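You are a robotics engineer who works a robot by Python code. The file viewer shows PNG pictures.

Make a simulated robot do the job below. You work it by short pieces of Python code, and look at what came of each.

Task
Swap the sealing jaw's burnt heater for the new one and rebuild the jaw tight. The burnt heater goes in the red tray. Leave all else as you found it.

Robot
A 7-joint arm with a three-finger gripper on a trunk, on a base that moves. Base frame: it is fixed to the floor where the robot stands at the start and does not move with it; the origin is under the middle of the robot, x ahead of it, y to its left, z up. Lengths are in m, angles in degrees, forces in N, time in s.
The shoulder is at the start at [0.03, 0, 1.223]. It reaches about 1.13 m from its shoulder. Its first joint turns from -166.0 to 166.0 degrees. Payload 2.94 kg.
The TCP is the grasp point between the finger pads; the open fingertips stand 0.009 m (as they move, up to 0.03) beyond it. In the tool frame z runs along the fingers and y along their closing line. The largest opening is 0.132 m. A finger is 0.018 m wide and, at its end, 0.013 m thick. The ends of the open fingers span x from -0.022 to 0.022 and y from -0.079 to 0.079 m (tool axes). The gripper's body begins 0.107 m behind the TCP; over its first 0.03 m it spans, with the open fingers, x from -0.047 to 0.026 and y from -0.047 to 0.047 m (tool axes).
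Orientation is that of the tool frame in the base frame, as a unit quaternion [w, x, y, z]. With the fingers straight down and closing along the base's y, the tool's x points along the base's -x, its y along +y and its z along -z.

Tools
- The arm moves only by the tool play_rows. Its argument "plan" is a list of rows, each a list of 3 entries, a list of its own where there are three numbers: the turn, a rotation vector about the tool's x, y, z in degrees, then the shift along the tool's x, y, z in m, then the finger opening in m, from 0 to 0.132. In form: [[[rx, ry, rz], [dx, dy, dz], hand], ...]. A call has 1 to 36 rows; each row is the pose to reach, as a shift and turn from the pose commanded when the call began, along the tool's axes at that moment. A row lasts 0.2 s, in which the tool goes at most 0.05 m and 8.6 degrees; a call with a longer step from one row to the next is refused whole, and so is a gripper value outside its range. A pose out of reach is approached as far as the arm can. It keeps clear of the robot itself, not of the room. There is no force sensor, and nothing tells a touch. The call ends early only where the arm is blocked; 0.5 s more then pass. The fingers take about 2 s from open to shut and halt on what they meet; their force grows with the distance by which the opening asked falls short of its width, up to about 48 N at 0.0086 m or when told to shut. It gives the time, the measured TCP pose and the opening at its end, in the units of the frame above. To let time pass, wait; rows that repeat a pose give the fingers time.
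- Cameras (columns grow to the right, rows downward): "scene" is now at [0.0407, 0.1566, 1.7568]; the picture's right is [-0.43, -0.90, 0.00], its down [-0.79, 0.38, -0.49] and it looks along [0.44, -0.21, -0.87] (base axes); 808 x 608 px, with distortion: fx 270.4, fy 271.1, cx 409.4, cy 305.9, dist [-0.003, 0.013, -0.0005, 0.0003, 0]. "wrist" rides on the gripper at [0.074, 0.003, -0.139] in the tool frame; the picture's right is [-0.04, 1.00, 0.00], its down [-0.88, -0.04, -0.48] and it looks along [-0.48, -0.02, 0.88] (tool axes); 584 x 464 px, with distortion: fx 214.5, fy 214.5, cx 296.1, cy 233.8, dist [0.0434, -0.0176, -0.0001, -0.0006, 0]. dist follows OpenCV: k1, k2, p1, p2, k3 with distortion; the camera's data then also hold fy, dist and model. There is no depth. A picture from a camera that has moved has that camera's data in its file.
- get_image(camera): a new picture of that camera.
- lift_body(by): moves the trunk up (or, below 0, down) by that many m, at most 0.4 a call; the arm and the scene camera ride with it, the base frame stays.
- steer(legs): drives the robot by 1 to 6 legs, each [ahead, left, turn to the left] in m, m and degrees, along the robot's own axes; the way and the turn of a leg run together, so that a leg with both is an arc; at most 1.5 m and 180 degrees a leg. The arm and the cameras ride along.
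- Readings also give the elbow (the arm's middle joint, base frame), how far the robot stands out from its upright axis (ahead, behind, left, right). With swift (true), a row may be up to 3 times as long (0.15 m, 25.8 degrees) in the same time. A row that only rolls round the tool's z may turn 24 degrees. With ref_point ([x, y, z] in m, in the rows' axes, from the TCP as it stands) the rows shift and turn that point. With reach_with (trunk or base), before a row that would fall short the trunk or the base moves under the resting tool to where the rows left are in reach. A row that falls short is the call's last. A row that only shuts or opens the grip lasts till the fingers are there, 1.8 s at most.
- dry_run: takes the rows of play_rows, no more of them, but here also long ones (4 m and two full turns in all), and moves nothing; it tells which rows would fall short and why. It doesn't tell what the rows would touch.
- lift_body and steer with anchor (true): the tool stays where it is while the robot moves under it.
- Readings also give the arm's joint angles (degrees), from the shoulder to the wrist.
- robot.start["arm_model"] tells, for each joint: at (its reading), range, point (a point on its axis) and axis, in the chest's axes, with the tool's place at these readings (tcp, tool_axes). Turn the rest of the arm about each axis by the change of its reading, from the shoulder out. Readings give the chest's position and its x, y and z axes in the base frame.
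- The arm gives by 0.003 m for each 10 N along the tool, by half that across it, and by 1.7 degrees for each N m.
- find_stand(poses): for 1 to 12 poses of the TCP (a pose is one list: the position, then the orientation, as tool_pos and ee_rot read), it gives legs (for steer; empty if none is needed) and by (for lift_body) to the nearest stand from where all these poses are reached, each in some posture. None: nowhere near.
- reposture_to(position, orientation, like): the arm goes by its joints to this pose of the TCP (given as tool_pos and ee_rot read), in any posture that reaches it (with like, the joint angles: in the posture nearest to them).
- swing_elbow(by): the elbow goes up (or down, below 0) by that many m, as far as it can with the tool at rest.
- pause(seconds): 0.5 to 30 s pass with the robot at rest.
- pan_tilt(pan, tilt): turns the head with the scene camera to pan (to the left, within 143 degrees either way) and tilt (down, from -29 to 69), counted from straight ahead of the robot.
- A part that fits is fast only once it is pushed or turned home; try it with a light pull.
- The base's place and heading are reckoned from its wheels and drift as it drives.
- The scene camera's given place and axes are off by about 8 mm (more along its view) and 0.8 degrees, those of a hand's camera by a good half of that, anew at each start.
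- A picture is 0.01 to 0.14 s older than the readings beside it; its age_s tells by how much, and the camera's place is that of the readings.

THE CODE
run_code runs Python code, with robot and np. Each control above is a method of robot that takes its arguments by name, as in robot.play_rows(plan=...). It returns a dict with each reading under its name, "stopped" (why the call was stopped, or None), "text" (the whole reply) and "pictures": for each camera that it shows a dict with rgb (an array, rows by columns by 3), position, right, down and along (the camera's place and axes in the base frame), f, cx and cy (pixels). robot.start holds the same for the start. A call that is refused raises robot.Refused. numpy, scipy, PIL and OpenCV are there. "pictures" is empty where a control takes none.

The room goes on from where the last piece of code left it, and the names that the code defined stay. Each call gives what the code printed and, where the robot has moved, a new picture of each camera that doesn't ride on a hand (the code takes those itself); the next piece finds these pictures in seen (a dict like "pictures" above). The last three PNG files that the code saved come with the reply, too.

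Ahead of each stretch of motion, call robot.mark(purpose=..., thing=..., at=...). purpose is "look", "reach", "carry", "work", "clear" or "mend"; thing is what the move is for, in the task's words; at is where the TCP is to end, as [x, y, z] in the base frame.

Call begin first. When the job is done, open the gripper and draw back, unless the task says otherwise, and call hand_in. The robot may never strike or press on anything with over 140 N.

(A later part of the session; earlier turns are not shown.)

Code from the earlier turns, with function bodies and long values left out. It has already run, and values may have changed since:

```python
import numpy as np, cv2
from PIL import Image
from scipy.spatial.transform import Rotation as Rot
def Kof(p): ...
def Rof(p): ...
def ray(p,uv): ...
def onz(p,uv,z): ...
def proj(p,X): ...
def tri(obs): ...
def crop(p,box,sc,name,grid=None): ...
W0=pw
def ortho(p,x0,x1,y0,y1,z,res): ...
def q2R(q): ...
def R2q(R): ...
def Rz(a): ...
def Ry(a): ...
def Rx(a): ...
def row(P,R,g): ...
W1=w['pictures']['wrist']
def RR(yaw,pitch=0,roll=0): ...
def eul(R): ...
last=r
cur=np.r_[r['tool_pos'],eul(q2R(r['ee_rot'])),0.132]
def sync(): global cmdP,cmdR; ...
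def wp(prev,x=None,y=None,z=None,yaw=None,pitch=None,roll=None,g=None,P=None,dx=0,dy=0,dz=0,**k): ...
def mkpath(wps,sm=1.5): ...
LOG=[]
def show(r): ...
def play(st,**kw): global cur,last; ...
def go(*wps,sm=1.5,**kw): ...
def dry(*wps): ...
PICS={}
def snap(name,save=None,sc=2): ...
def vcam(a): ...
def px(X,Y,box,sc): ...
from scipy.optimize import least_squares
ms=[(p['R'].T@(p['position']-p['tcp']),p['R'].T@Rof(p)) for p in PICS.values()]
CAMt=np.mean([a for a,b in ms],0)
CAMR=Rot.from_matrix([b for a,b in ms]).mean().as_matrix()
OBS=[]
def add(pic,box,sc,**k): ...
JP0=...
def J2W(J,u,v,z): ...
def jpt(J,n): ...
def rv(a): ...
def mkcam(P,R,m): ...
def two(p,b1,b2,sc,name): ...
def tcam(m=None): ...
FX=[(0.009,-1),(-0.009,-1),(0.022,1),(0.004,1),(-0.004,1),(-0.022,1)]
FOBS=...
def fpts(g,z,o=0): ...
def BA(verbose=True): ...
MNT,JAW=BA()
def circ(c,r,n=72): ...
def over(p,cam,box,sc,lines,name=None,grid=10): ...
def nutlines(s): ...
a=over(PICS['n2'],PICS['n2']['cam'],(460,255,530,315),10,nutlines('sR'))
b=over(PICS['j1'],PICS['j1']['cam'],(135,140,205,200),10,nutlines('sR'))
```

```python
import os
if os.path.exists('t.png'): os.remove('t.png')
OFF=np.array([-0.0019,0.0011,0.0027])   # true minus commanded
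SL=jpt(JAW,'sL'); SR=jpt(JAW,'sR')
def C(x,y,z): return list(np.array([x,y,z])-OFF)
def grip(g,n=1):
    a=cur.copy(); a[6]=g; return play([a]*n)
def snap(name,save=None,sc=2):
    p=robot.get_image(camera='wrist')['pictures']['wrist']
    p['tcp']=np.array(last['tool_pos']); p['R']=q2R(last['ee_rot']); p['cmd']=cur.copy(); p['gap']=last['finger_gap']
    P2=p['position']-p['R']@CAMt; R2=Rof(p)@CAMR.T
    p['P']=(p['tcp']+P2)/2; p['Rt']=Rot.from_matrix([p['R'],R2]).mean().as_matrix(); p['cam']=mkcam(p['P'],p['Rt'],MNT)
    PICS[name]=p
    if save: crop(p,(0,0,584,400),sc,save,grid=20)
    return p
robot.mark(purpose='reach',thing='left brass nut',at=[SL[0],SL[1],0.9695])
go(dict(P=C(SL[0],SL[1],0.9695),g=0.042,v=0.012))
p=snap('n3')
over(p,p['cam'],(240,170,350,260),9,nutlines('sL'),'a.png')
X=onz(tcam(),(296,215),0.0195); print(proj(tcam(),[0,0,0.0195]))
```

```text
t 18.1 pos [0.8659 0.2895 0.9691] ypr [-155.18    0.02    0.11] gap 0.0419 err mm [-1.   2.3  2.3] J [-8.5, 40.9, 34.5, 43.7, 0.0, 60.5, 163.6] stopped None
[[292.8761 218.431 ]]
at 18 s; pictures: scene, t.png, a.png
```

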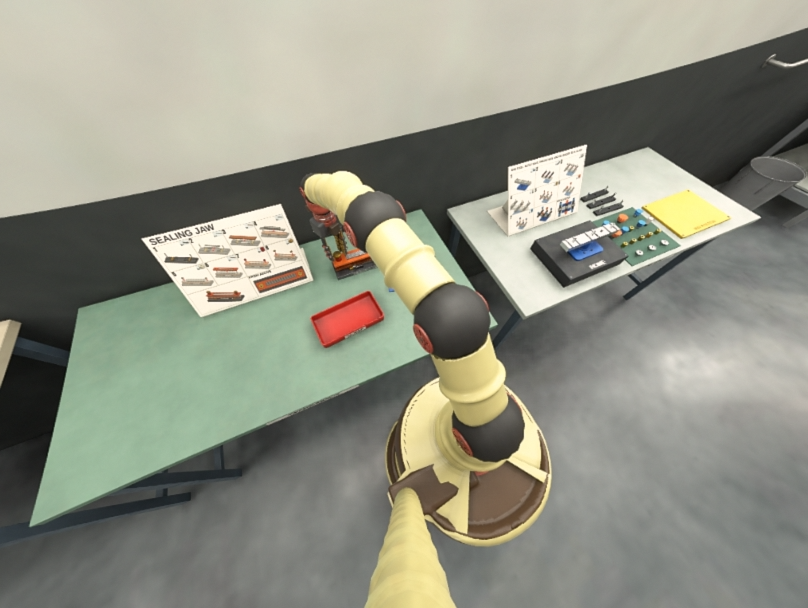

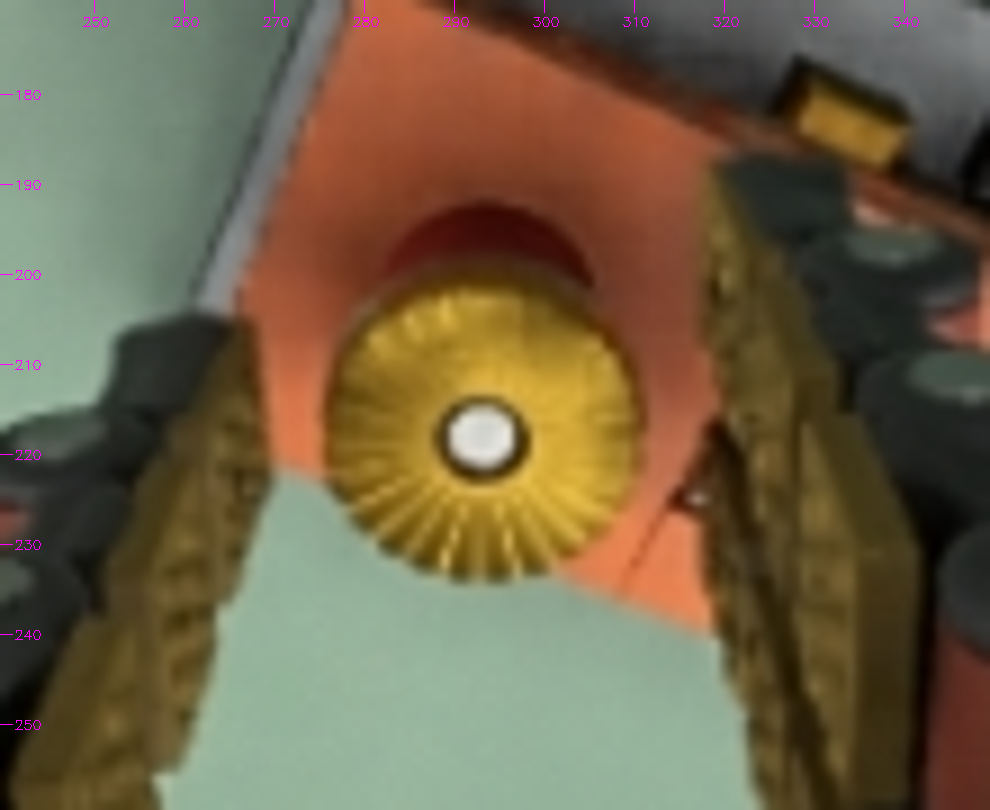

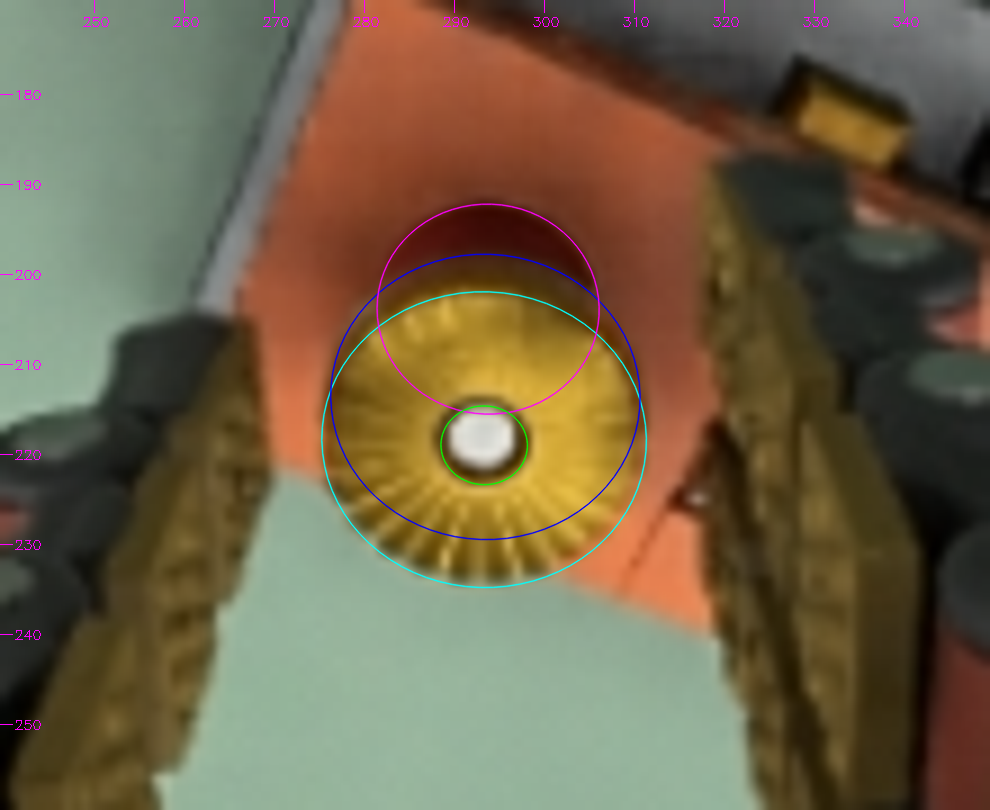

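```python
def over(p,cam,box,sc,lines,name=None,grid=10):
    a=crop(p,box,sc,'/dev/shm/t.bmp',grid)
    cols=[(0,255,255),(0,0,255),(255,0,255),(0,255,0),(255,255,0),(255,255,255)]
    for i,L in enumerate(lines):
        uv=(proj(cam,L)-np.array(box[:2])+0.5)*sc
        if len(uv)==1: cv2.drawMarker(a,tuple(int(t) for t in uv[0]),cols[i%6],cv2.MARKER_CROSS,12,1)
        else: cv2.polylines(a,[np.round(uv*16).astype(np.int32)],False,cols[i%6],1,cv2.LINE_AA,4)
    if name: Image.fromarray(a).save(name)
    return a
def crop(p,box,sc,name=None,grid=10):
    rgb=p['rgb'] if isinstance(p,dict) else p
    x0,y0,x1,y1=box
    a=np.array(Image.fromarray(rgb).crop(box).resize((int((x1-x0)*sc),int((y1-y0)*sc)),Image.BICUBIC)).copy()
    if grid:
        for x in range((x0//grid+1)*grid,x1,grid):
            X=int((x-x0+.5)*sc); cv2.line(a,(X,0),(X,12),(255,0,255),1); cv2.putText(a,str(x),(X-12,26),0,0.4,(255,0,255),1)
        for y in range((y0//grid+1)*grid,y1,grid):
            Y=int((y-y0+.5)*sc); cv2.line(a,(0,Y),(12,Y),(255,0,255),1); cv2.putText(a,str(y),(14,Y+5),0,0.4,(255,0,255),1)
    if name and name.endswith('.png'): Image.fromarray(a).save(name)
    return a
def sv(name,*ims): Image.fromarray(np.hstack(ims)).save(name)
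def rollrows(yaw,dz=0,g=None,step=23,start=None):
    a0=(cur if start is None else start).copy(); d=yaw-a0[3]
    n=int(np.ceil(abs(d)/step+1)); w=np.ones(n); w[0]=w[-1]=0.5; f=np.cumsum(w)/w.sum()
    return [wp(a0,yaw=a0[3]+d*k,dz=dz*k,g=g) for k in f]
robot.mark(purpose='work',thing='left brass nut',at=[SL[0],SL[1],0.971])
grip(0.02)
p=snap('n4')
try:
    play(rollrows(170,dz=0.0015))
except robot.Refused as e:
    print('refused',e); play(rollrows(170))
q=snap('n5')
B=(250,175,340,255)
sv('a.png',crop(p,B,8),crop(q,B,8)); crop(q,(0,0,584,400),2,'b.png',20);
```

```text
t 19.5 pos [0.8654 0.2897 0.9692] ypr [-155.18    0.11   -0.02] gap 0.028 err mm [-1.5  2.5  2.4] J [-8.5, 40.8, 34.5, 43.8, 0.0, 60.5, 163.6] stopped None
t 23.1 pos [0.8652 0.2874 0.9709] ypr [170.13   0.1    0.12] gap 0.028 err mm [-1.7  0.2  2.6] J [-8.4, 42.1, 30.4, 47.6, 0.1, 59.5, -161.7] stopped None
at 23 s; pictures: scene, a.png, b.png
```

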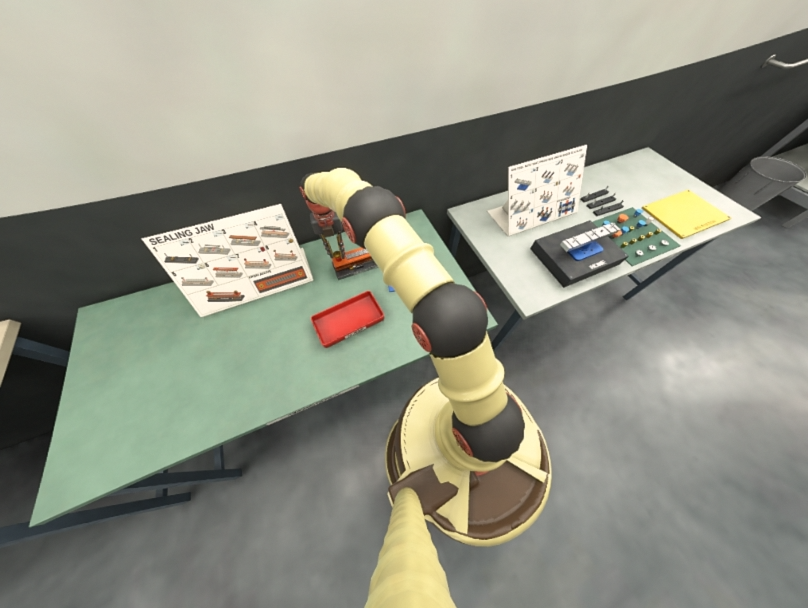

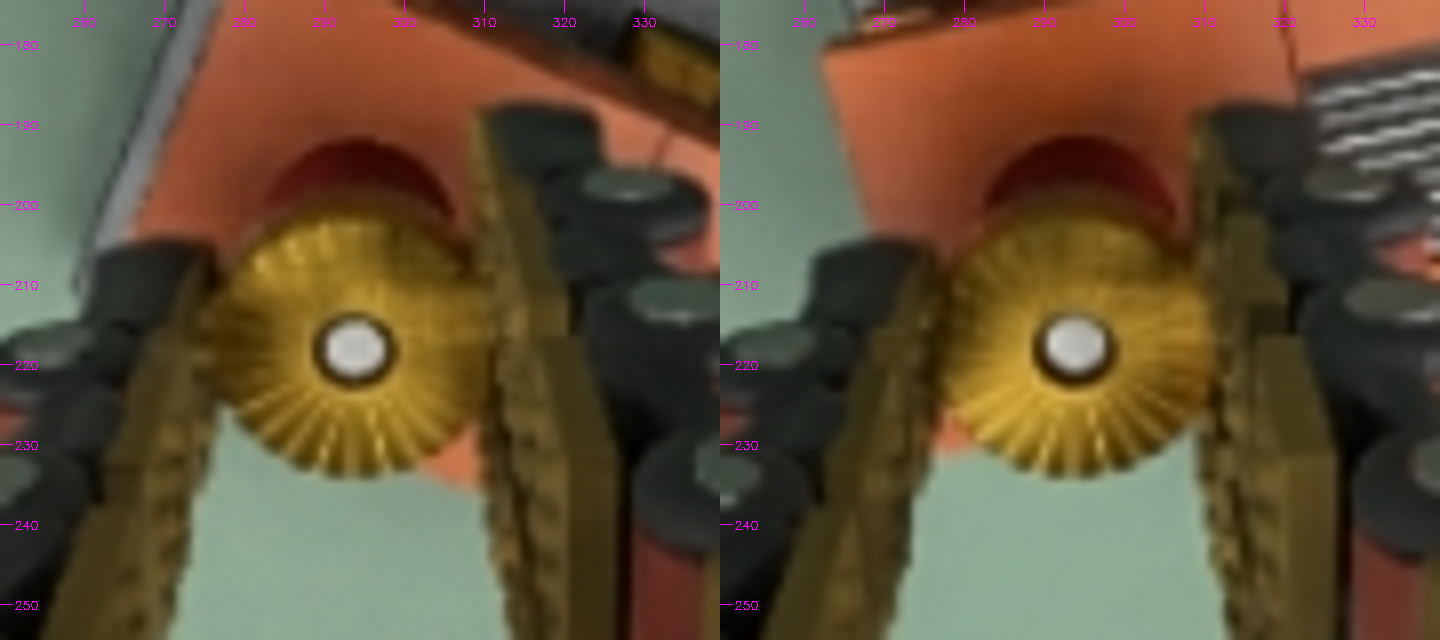

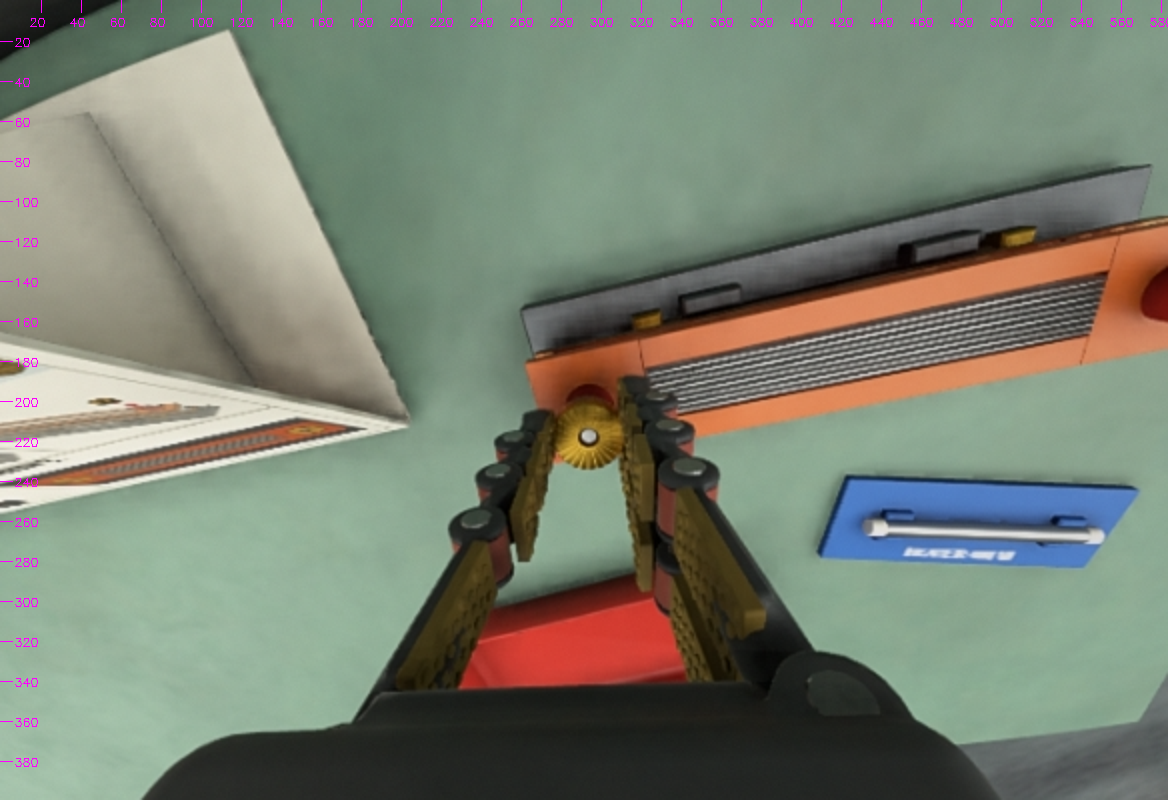

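```python
def studpix(p,c=(293.8,217),r=5.0,thr=None):
    rgb=p['rgb'].astype(float); yy,xx=np.mgrid[:464,:584]
    m=(xx-c[0])**2+(yy-c[1])**2<r*r
    b=rgb[...,2]; lo=np.percentile(b[m],15); hi=np.percentile(b[m],90)
    w=np.clip((b-lo)/(hi-lo+1e-6),0.15,0.85)-0.15; w*=m
    return np.array([(w*xx).sum()/w.sum(),(w*yy).sum()/w.sum(),w.sum()/0.7,hi])
for n in ['n3','n4','n5']: print(n,studpix(PICS[n]))
def stroke(y0,y1,dz,gopen=0.041,gshut=0.02):
    a=wp(cur,g=gopen); rows=[a]+rollrows(y0,start=a); b=wp(rows[-1],g=gshut); rows+=[b]+rollrows(y1,dz=dz,start=b)
    return play(rows)
stroke(-160,176,0.002)
q=snap('n6'); print(studpix(q))
sv('a.png',crop(PICS['n5'],B,8),crop(q,B,8))
```

```text
n3 [293.1165 217.9471  37.0631 210.5   ]
n4 [293.9044 218.0651  36.2591 182.5   ]
n5 [293.9401 217.5388  35.2143 181.5   ]
t 32.4 pos [0.8663 0.289  0.971 ] ypr [176.22   0.11   0.12] gap 0.028 err mm [-0.6  1.8  0.7] J [-8.5, 41.0, 33.6, 44.6, 0.0, 60.5, -167.8] stopped None
[293.8709 217.7375  35.9241 164.5   ]
at 32 s; pictures: scene, a.png
```

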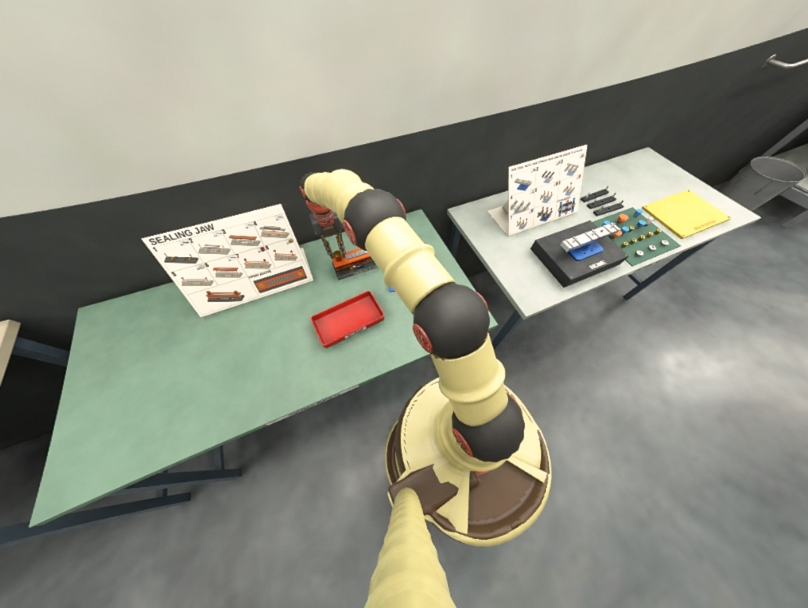

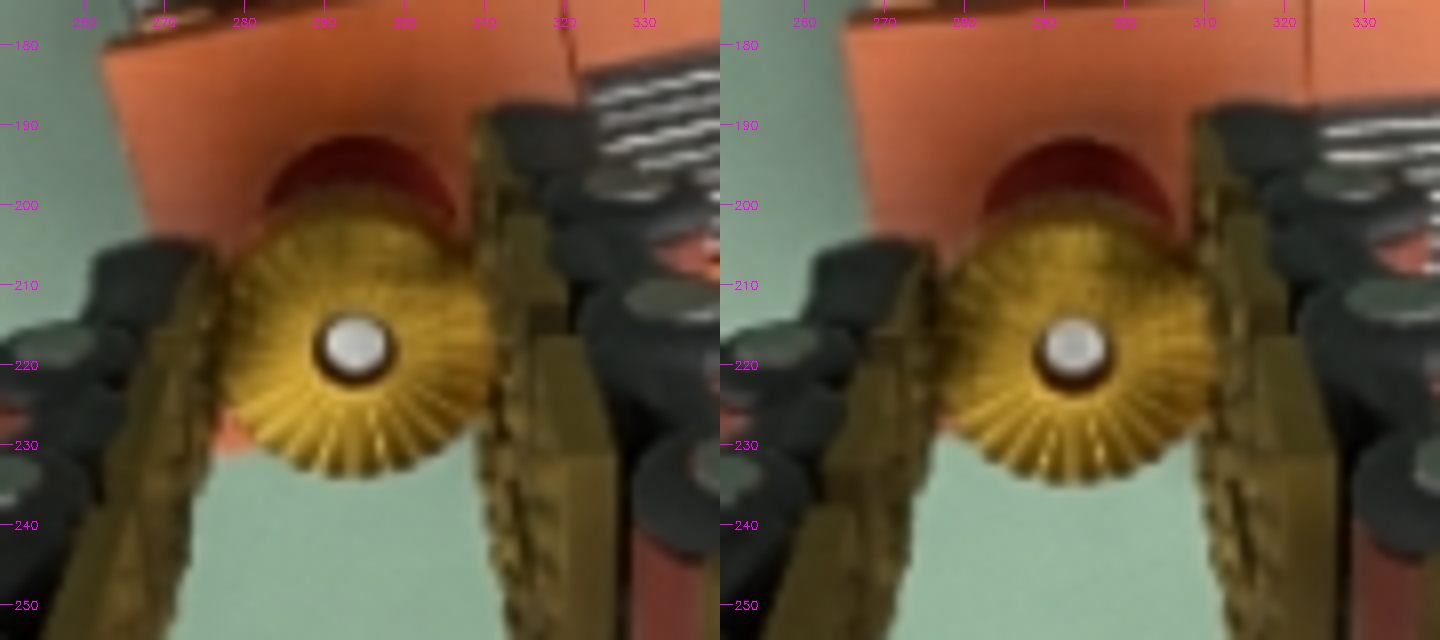

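```python
from scipy.ndimage import map_coordinates
def prof(p,u=293.9,v0=205,v1=240,hw=1.2):
    vs=np.arange(v0,v1,0.1); out=[]
    for ch in range(3):
        out.append(np.mean([map_coordinates(p['rgb'][...,ch].astype(float),[vs,np.full_like(vs,u+d)],order=3) for d in np.linspace(-hw,hw,5)],0))
    return vs,np.array(out)
def edge(vs,f,a,b,sign):
    d=np.gradient(f,vs)*sign; m=(vs>=a)&(vs<=b); i=np.argmax(np.where(m,d,-1e9))
    mm=(abs(vs-vs[i])<1.2); w=np.clip(d[mm]-0.3*d[i],0,None); return (w*vs[mm]).sum()/w.sum()
def nutmeas(p,u=293.9):
    vs,f=prof(p,u)
    e_st=edge(vs,f[2],214,223,-1); e_h=edge(vs,f[0]-f[2],221,226,1); 
    vs2,f2=prof(p,u,hw=3); e_n=edge(vs2,f2[2],230,239,1)
    return np.array([e_st,e_h,e_n,e_h-e_st,e_n-e_st]).round(2)
for n in ['n4','n5','n6']: print(n,nutmeas(PICS[n]),(PICS[n]['P']-PICS[n]['cmd'][:3])*1e3)
stroke(-160,176,0.001)
q=snap('n7'); print(nutmeas(q),(q['P']-cur[:3])*1e3)
sv('a.png',crop(PICS['n6'],B,8),crop(q,B,8))
```

```text
n4 [221.24 222.59 234.25   1.34  13.  ] [-2.2211  1.7608  1.9958]
n5 [220.81 222.6  234.23   1.8   13.42] [-2.3543  0.2683  1.5373]
n6 [220.99 223.62 235.03   2.63  14.04] [-1.4649  0.9337  0.3416]
t 41.7 pos [0.8644 0.2887 0.9731] ypr [176.56   0.23  -0.11] gap 0.028 err mm [-2.5  1.5  1.8] J [-8.4, 41.2, 33.3, 44.4, 0.2, 60.9, -168.1] stopped None
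[218.85 221.76 233.26   2.91  14.41] [-2.2677  1.2927  1.7761]
at 42 s; pictures: scene, a.png
```

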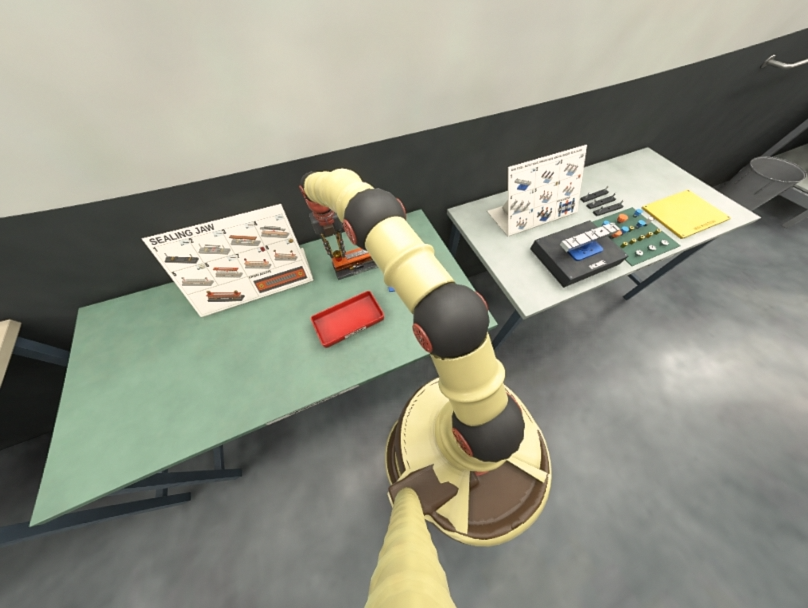

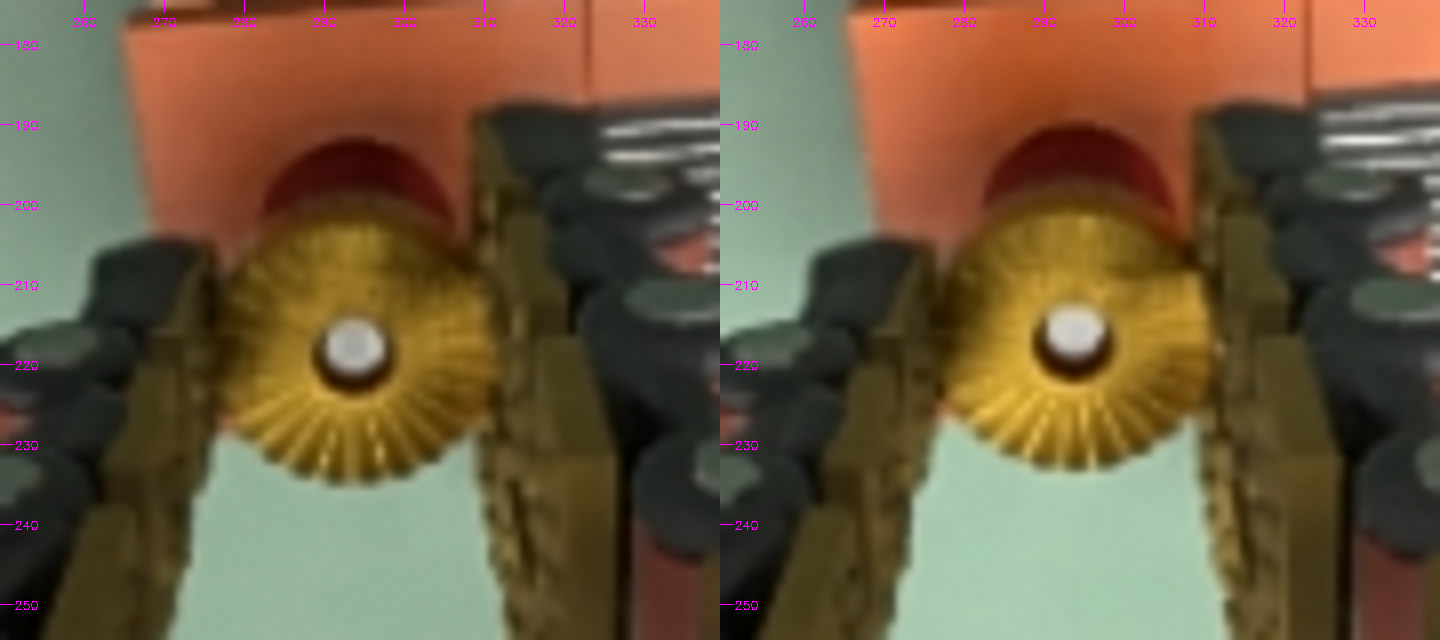

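```python
go(dict(dz=0.003,n=1),sm=1)
q=snap('n8'); print(nutmeas(q),(q['P']-cur[:3])*1e3)
sv('a.png',crop(PICS['n7'],B,8),crop(q,B,8))
```

```text
t 42.2 pos [0.8645 0.2887 0.9731] ypr [176.56   0.35  -0.1 ] gap 0.028 err mm [-2.4  1.5 -1.2] J [-8.4, 41.1, 33.4, 44.5, 0.2, 60.9, -168.1] stopped None
[218.83 221.75 233.28   2.91  14.45] [-2.2564  1.2968 -1.1994]
at 42 s; pictures: scene, a.png
```

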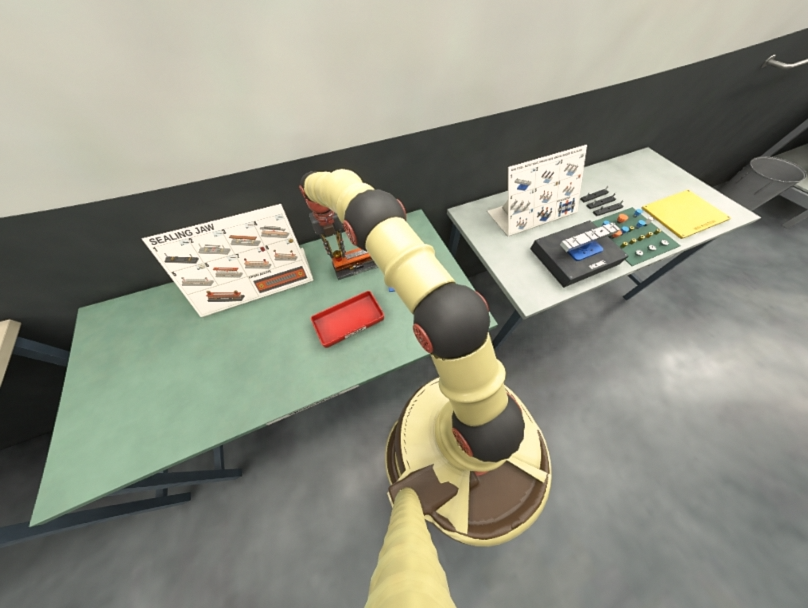

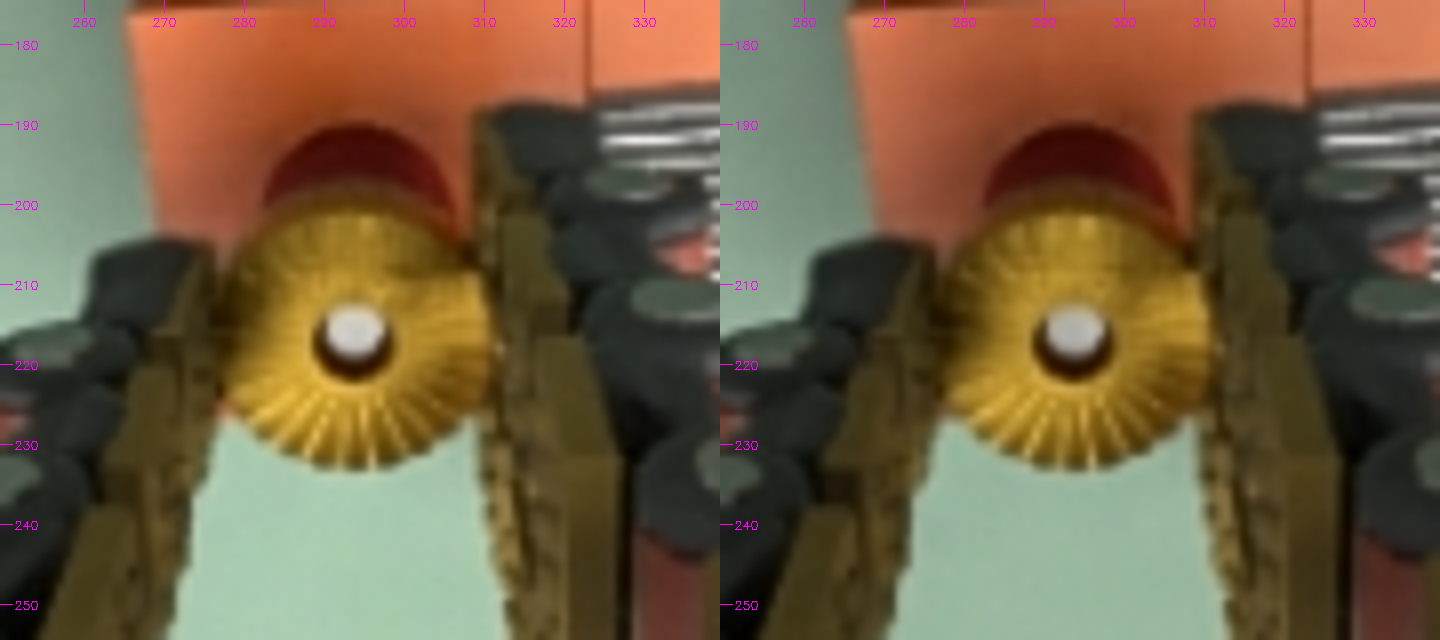

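```python
Z0=0.9668; TURN={'L':997.}
def unstroke(side,pull=0.002,y0=-160,y1=176):
    zn=Z0+TURN[side]/360*0.001
    a=wp(cur,g=0.041); rows=[a]+rollrows(y0,dz=zn-a[2],start=a); b=wp(rows[-1],g=0.02)
    rows+=[b]+rollrows(y1,dz=(y1-y0)/360*0.001+pull,start=b)
    TURN[side]+=y1-y0
    return play(rows)
prev=nutmeas(PICS['n8']); ims=[crop(PICS['n8'],(270,190,320,245),7)]
def nutmeas(p,u=293.9):
    vs,f=prof(p,u)
    e_st=edge(vs,f[2],212,223,-1); e_h=edge(vs,f[0]-f[2],220.5,226,1); 
    vs2,f2=prof(p,u,hw=3); e_n=edge(vs2,f2[2],230,239,1)
    return np.array([e_st,e_h,e_n,e_h-e_st,e_n-e_st]).round(2)
for k in range(3):
    unstroke('L'); q=snap('nl%d'%k); m=nutmeas(q); print(TURN,m,(q['P']-cur[:3])*1e3)
    ims.append(crop(q,(270,190,320,245),7))
    d=m[4]-prev[4]; prev=m
    if d>0.85 or d<0.15: print('changed',d); break
sv('a.png',*ims)
```

```text
t 51.6 pos [0.866  0.2883 0.9717] ypr [175.99   0.11   0.12] gap 0.028 err mm [-0.9  1.1 -0.8] J [-8.4, 40.8, 33.6, 44.7, 0.0, 60.6, -167.5] stopped None
{'L': 1333.0} [220.17 223.78 235.23   3.61  15.05] [-1.7494  0.781  -0.5113]
t 61.1 pos [0.8656 0.2884 0.9753] ypr [175.99   0.23   0.01] gap 0.028 err mm [-1.3  1.2  1.9] J [-8.4, 41.6, 31.7, 45.9, 0.2, 60.7, -167.5] stopped None
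{'L': 1669.0} [218.14 222.82 234.32   4.68  16.18] [-1.7335  1.125   1.9849]
changed 1.129999999999999
at 61 s; pictures: scene, a.png
```

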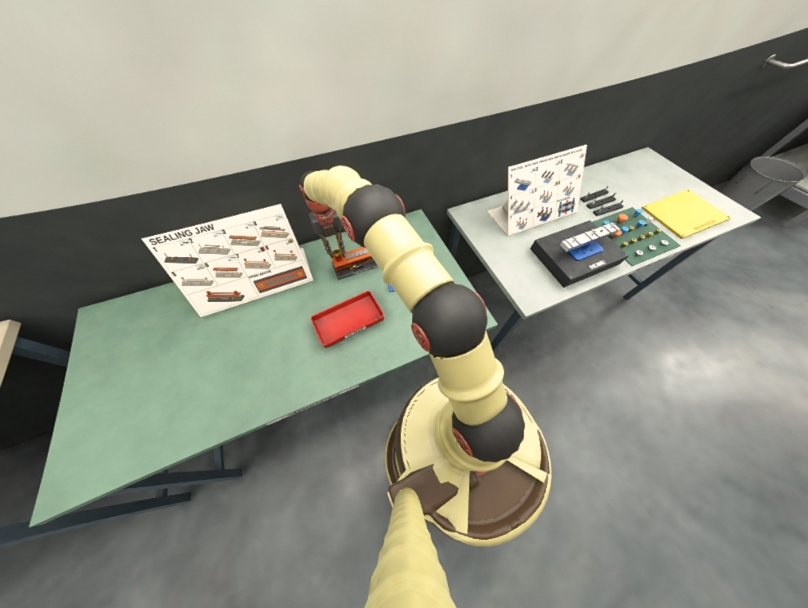

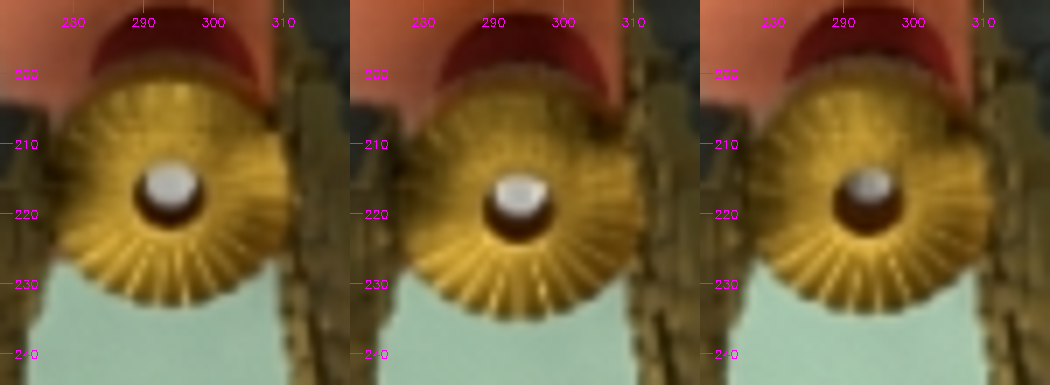

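```python
c1,c2,c5,cw=PICS['n1']['cam'],PICS['n2']['cam'],PICS['n5']['cam'],PICS['w1']['cam']
print('tray rim far right',tri([(c1,(163,186)),(c2,(292,297)),(cw,(531,286))]))
print('card NL',tri([(c1,(160.8,224.3)),(c5,(408.5,276.5))]),'card NR',tri([(c1,(129.3,299.8)),(c5,(543,283)),(cw,(355.5,245))]))
print('card FR',tri([(c5,(569,245)),(cw,(341.5,276))]),'card FL',onz(c5,(423.5,239),0.856))
print('heater L',tri([(c1,(175,245.5)),(c5,(432,263))]),'R',tri([(c1,(147.5,306)),(c5,(552,268)),(cw,(359.5,268))]))
a=ortho(dict(c1,rgb=PICS['n1']['rgb']),0.5,1.05,-0.15,0.55,0.85,0.0008)
b=ortho(dict(c5,rgb=PICS['n5']['rgb']),0.5,1.05,-0.15,0.55,0.85,0.0008)
sv('a.png',a,b)
```

```text
tray rim far right (array([0.6994, 0.2295, 0.8818]), [array([-0.1,  0. ]), array([-1.1,  0.5]), array([-1.6,  0.3])])
card NL (array([0.6773, 0.1433, 0.8434]), [array([ 0.1, -0.1]), array([0.1, 0.1])]) card NR (array([ 0.6298, -0.0418,  0.8554]), [array([1.3, 1.6]), array([-5.6,  2.2]), array([-2.,  1.])])
card FR (array([ 0.6959, -0.0604,  0.8533]), [array([-4.7,  1.6]), array([-1.9,  2. ])]) card FL [0.7529 0.1311 0.856 ]
heater L (array([0.705 , 0.1147, 0.8525]), [array([ 0.1, -0.2]), array([0.3, 0.1])]) R (array([ 0.6685, -0.0347,  0.8653]), [array([1.1, 0.9]), array([-5.2,  2.5]), array([-2. ,  1.3])])
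at 61 s; pictures: a.png
```

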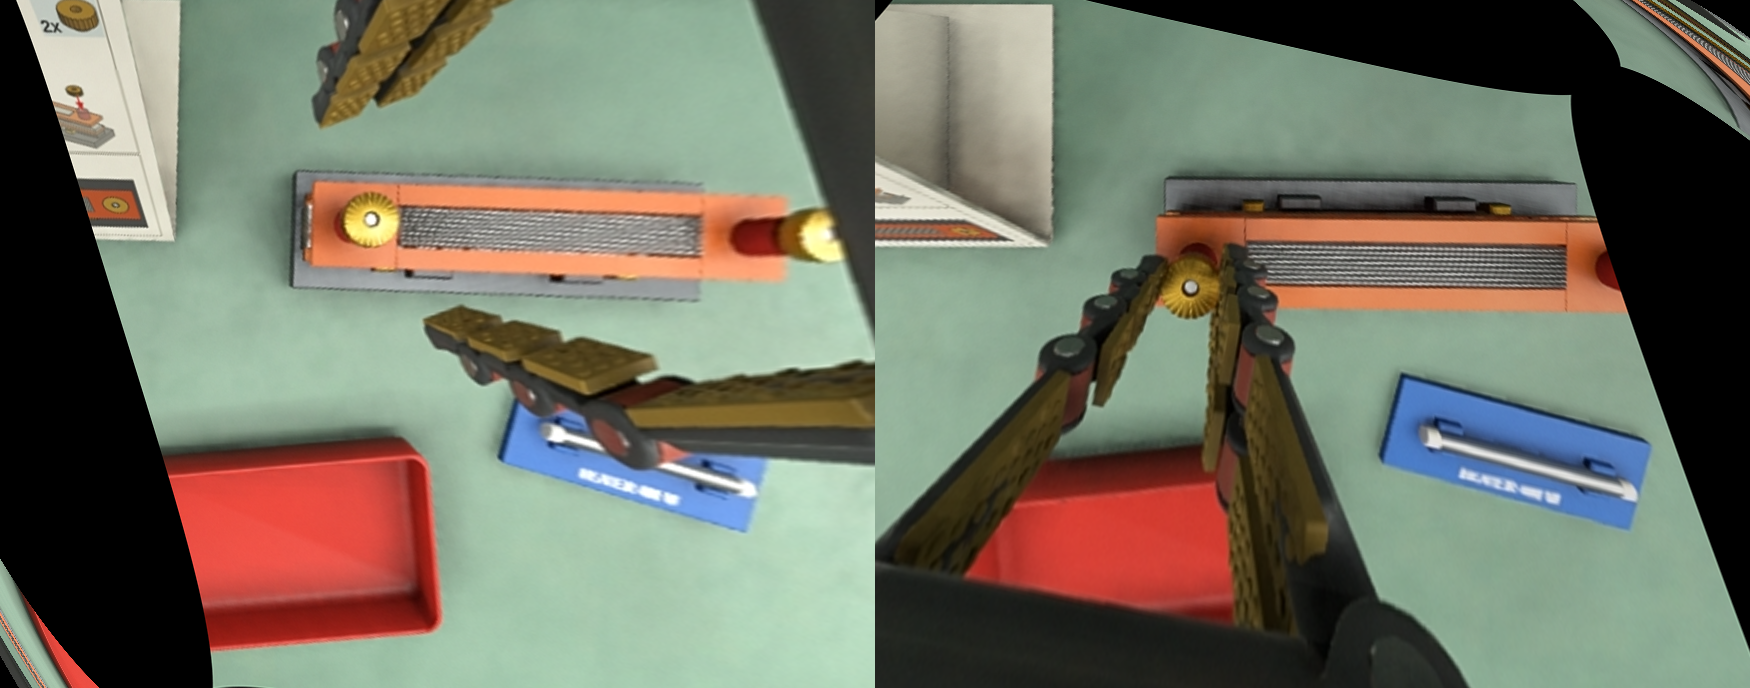

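```python
def rect(J,u,v,z,u0=None,v0=None):
    u0=-u if u0 is None else u0; v0=-v if v0 is None else v0
    c=[(u,v),(u,v0),(u0,v0),(u0,v),(u,v)]; out=[]
    for a,b in zip(c[:-1],c[1:]):
        for t in np.linspace(0,1,12): out.append(J2W(J,a[0]+(b[0]-a[0])*t,a[1]+(b[1]-a[1])*t,z))
    return np.array(out)
def jawlines(J): return [rect(J,J['gu'],J['gv'],J['gz']),rect(J,J['bu'],J['bv'],J['bz']),rect(J,J['wu'],J['wv'],J['gz'])]
shc=tri([(PICS['n2']['cam'],px(160,233,(180,120),8)),(PICS['n1']['cam'],(319.5,72.5)),(PICS['j1']['cam'],(508.5,107.5))]); print(shc)
for n,f in [('n4','a.png'),('n5','b.png'),('nl1','c.png')]:
    p=PICS[n]; over(p,p['cam'],(180,60,584,340),3.5,jawlines(JAW)+[shc[0][None]],f,20)
for c,r in LOG[-12:]: print(r['robot x, y, heading'],r['chest position'],r['chest axes'][0],r['trunk travel left (down, up)'])
```

```text
(array([0.8573, 0.4101, 0.8541]), [array([-0. , -0.2]), array([-0.4, -0.2]), array([-0.2,  0.3])])
[0.0798, 0.1736, 0.2] [0.0882, 0.1754, 1.222] [1.0, 0.0009, -0.0055] [-0.287, 0.253]
[0.0798, 0.1736, 0.2] [0.0879, 0.1789, 1.2215] [1.0, 0.0009, -0.0048] [-0.287, 0.253]
[0.0798, 0.1736, 0.2] [0.0898, 0.177, 1.221] [1.0, 0.0009, -0.0063] [-0.287, 0.253]
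[0.0798, 0.1736, 0.2] [0.0899, 0.1771, 1.221] [1.0, 0.0009, -0.0064] [-0.287, 0.253]
[0.0798, 0.1736, 0.2] [0.0902, 0.177, 1.2209] [1.0, 0.0009, -0.0066] [-0.287, 0.253]
[0.0798, 0.1736, 0.2] [0.0898, 0.1769, 1.2232] [1.0, 0.0009, -0.0068] [-0.287, 0.253]
[0.0798, 0.1736, 0.2] [0.0901, 0.1767, 1.2222] [1.0, 0.001, -0.0073] [-0.287, 0.253]
[0.0798, 0.1736, 0.2] [0.0916, 0.1764, 1.2217] [1.0, 0.0009, -0.0078] [-0.287, 0.253]
[0.0797, 0.1736, 0.2] [0.0886, 0.176, 1.2223] [1.0, 0.0009, -0.0062] [-0.287, 0.253]
[0.0798, 0.1736, 0.2] [0.0895, 0.1782, 1.2215] [1.0, 0.0009, -0.0069] [-0.287, 0.253]
[0.0798, 0.1736, 0.2] [0.0906, 0.1775, 1.2214] [1.0, 0.001, -0.0081] [-0.287, 0.253]
[0.0798, 0.1736, 0.1] [0.0894, 0.1756, 1.2206] [1.0, 0.0008, -0.0069] [-0.287, 0.253]
at 61 s; pictures: a.png, b.png, c.png
```

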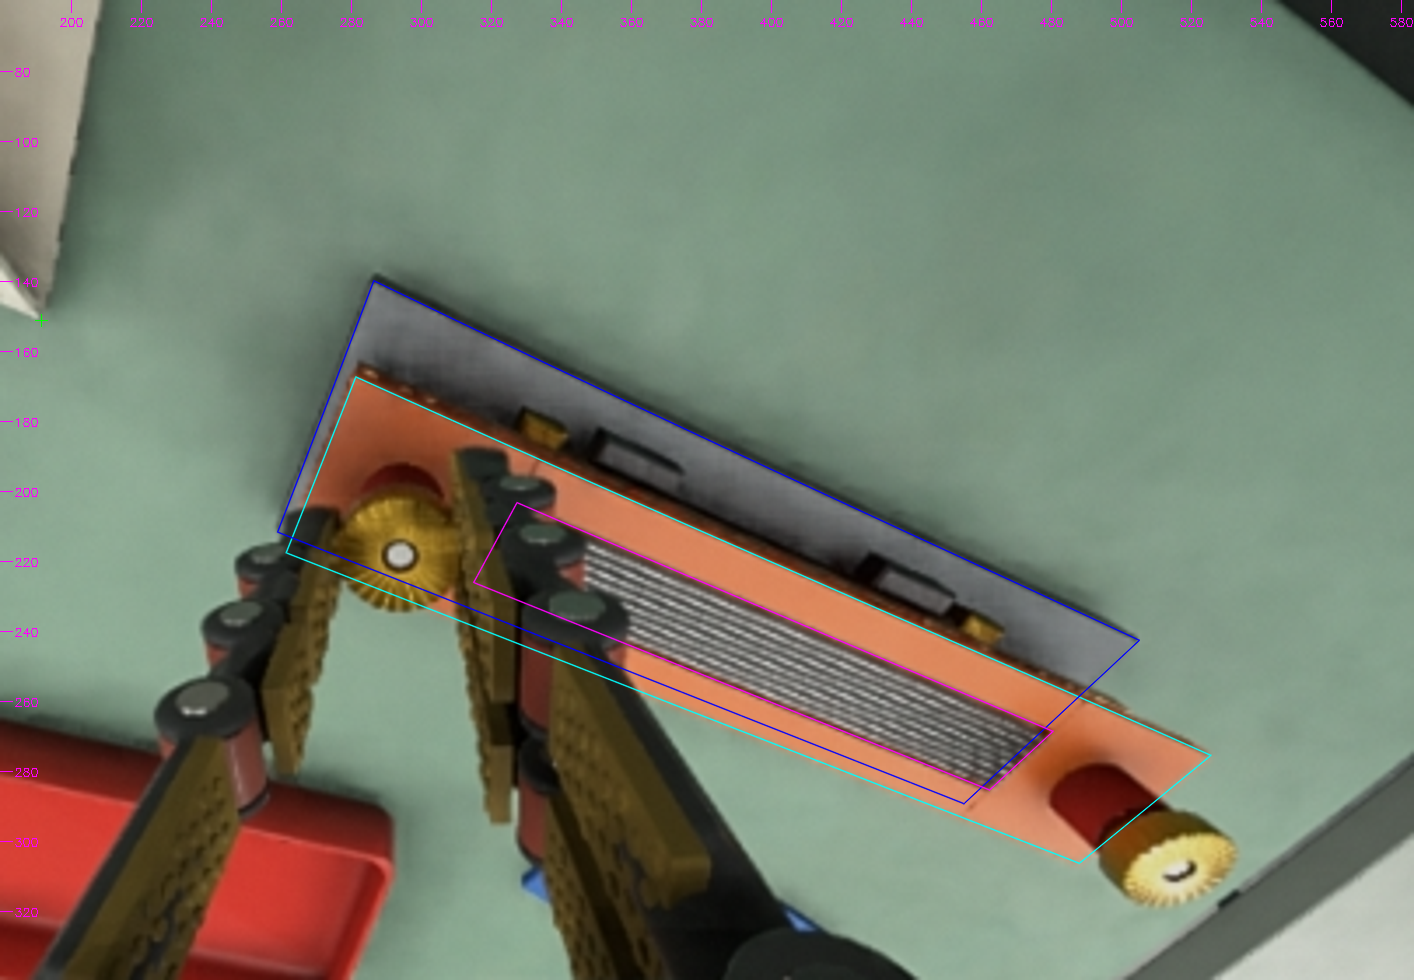

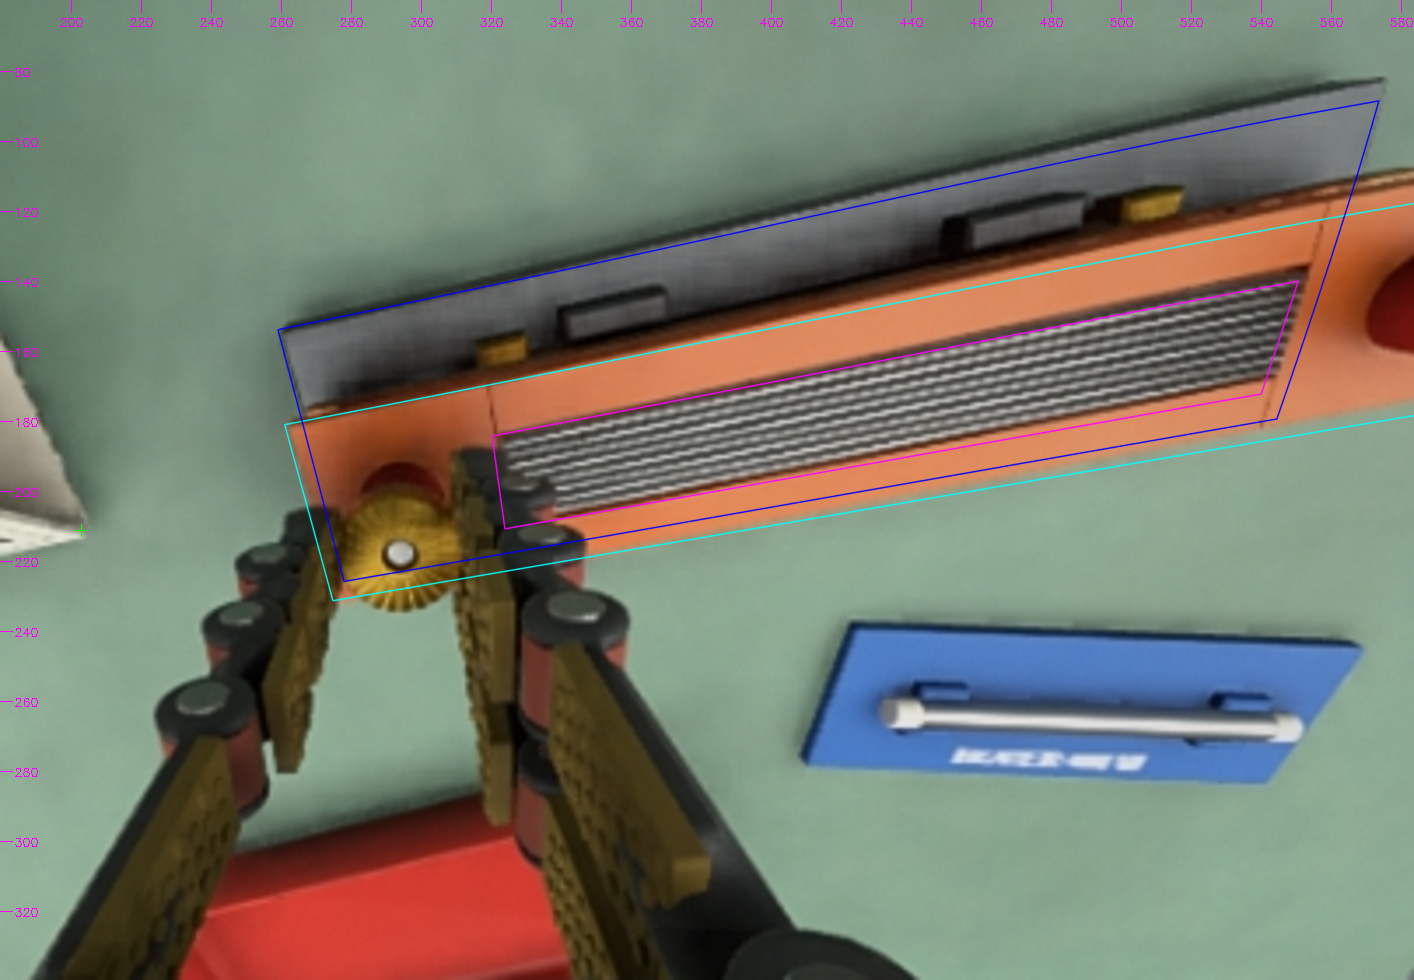

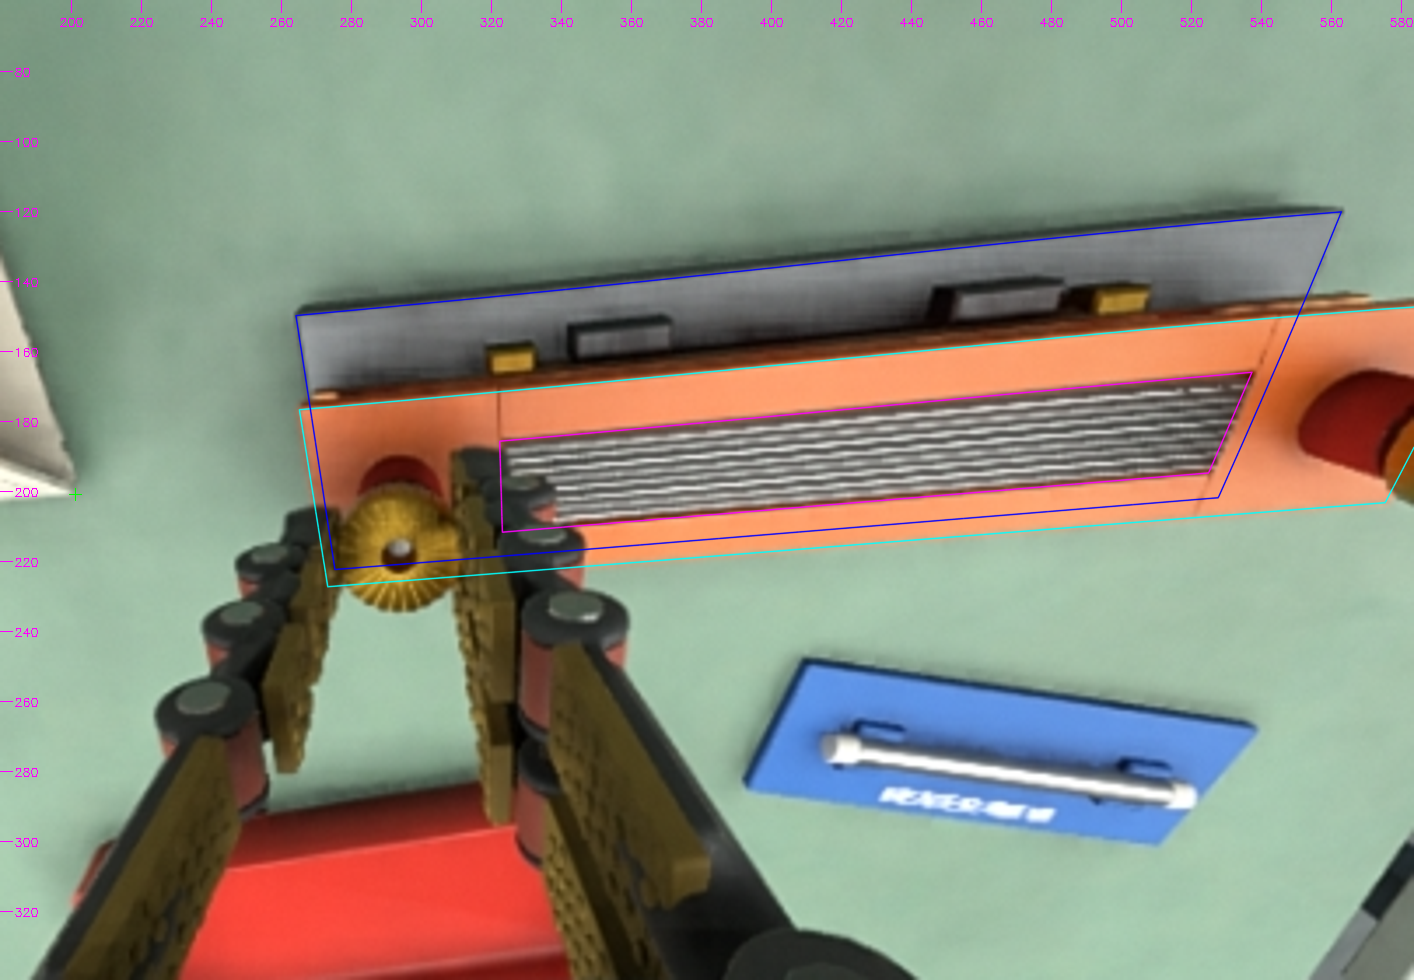

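```python
import time
_snap=snap
def snap(name,save=None,sc=2):
    time.sleep(0.25); return _snap(name,save,sc)
ZT=0.850; TIP=0.0305
PARK={'nutL':(0.757,0.25),'slvL':(0.755,0.32),'spcL':(0.755,0.39)}
robot.mark(purpose='carry',thing='left brass nut',at=[*PARK['nutL'],ZT+TIP+0.001])
go(dict(dz=0.022,v=0.012),dict(P=C(0.79,0.262,0.99),yaw=125),dict(P=C(*PARK['nutL'],0.905),yaw=92,v=0.03))
p=snap('pk1','a.png')
crop(p,(240,170,350,260),9,'b.png');
```

```text
t 64.6 pos [0.7597 0.2509 0.9057] ypr [92.27  0.25  0.4 ] gap 0.028 err mm [0.8 2.  3.4] J [-6.5, 26.6, 47.5, 61.3, 0.2, 44.5, -85.8] stopped None
at 65 s; pictures: scene, a.png, b.png
```

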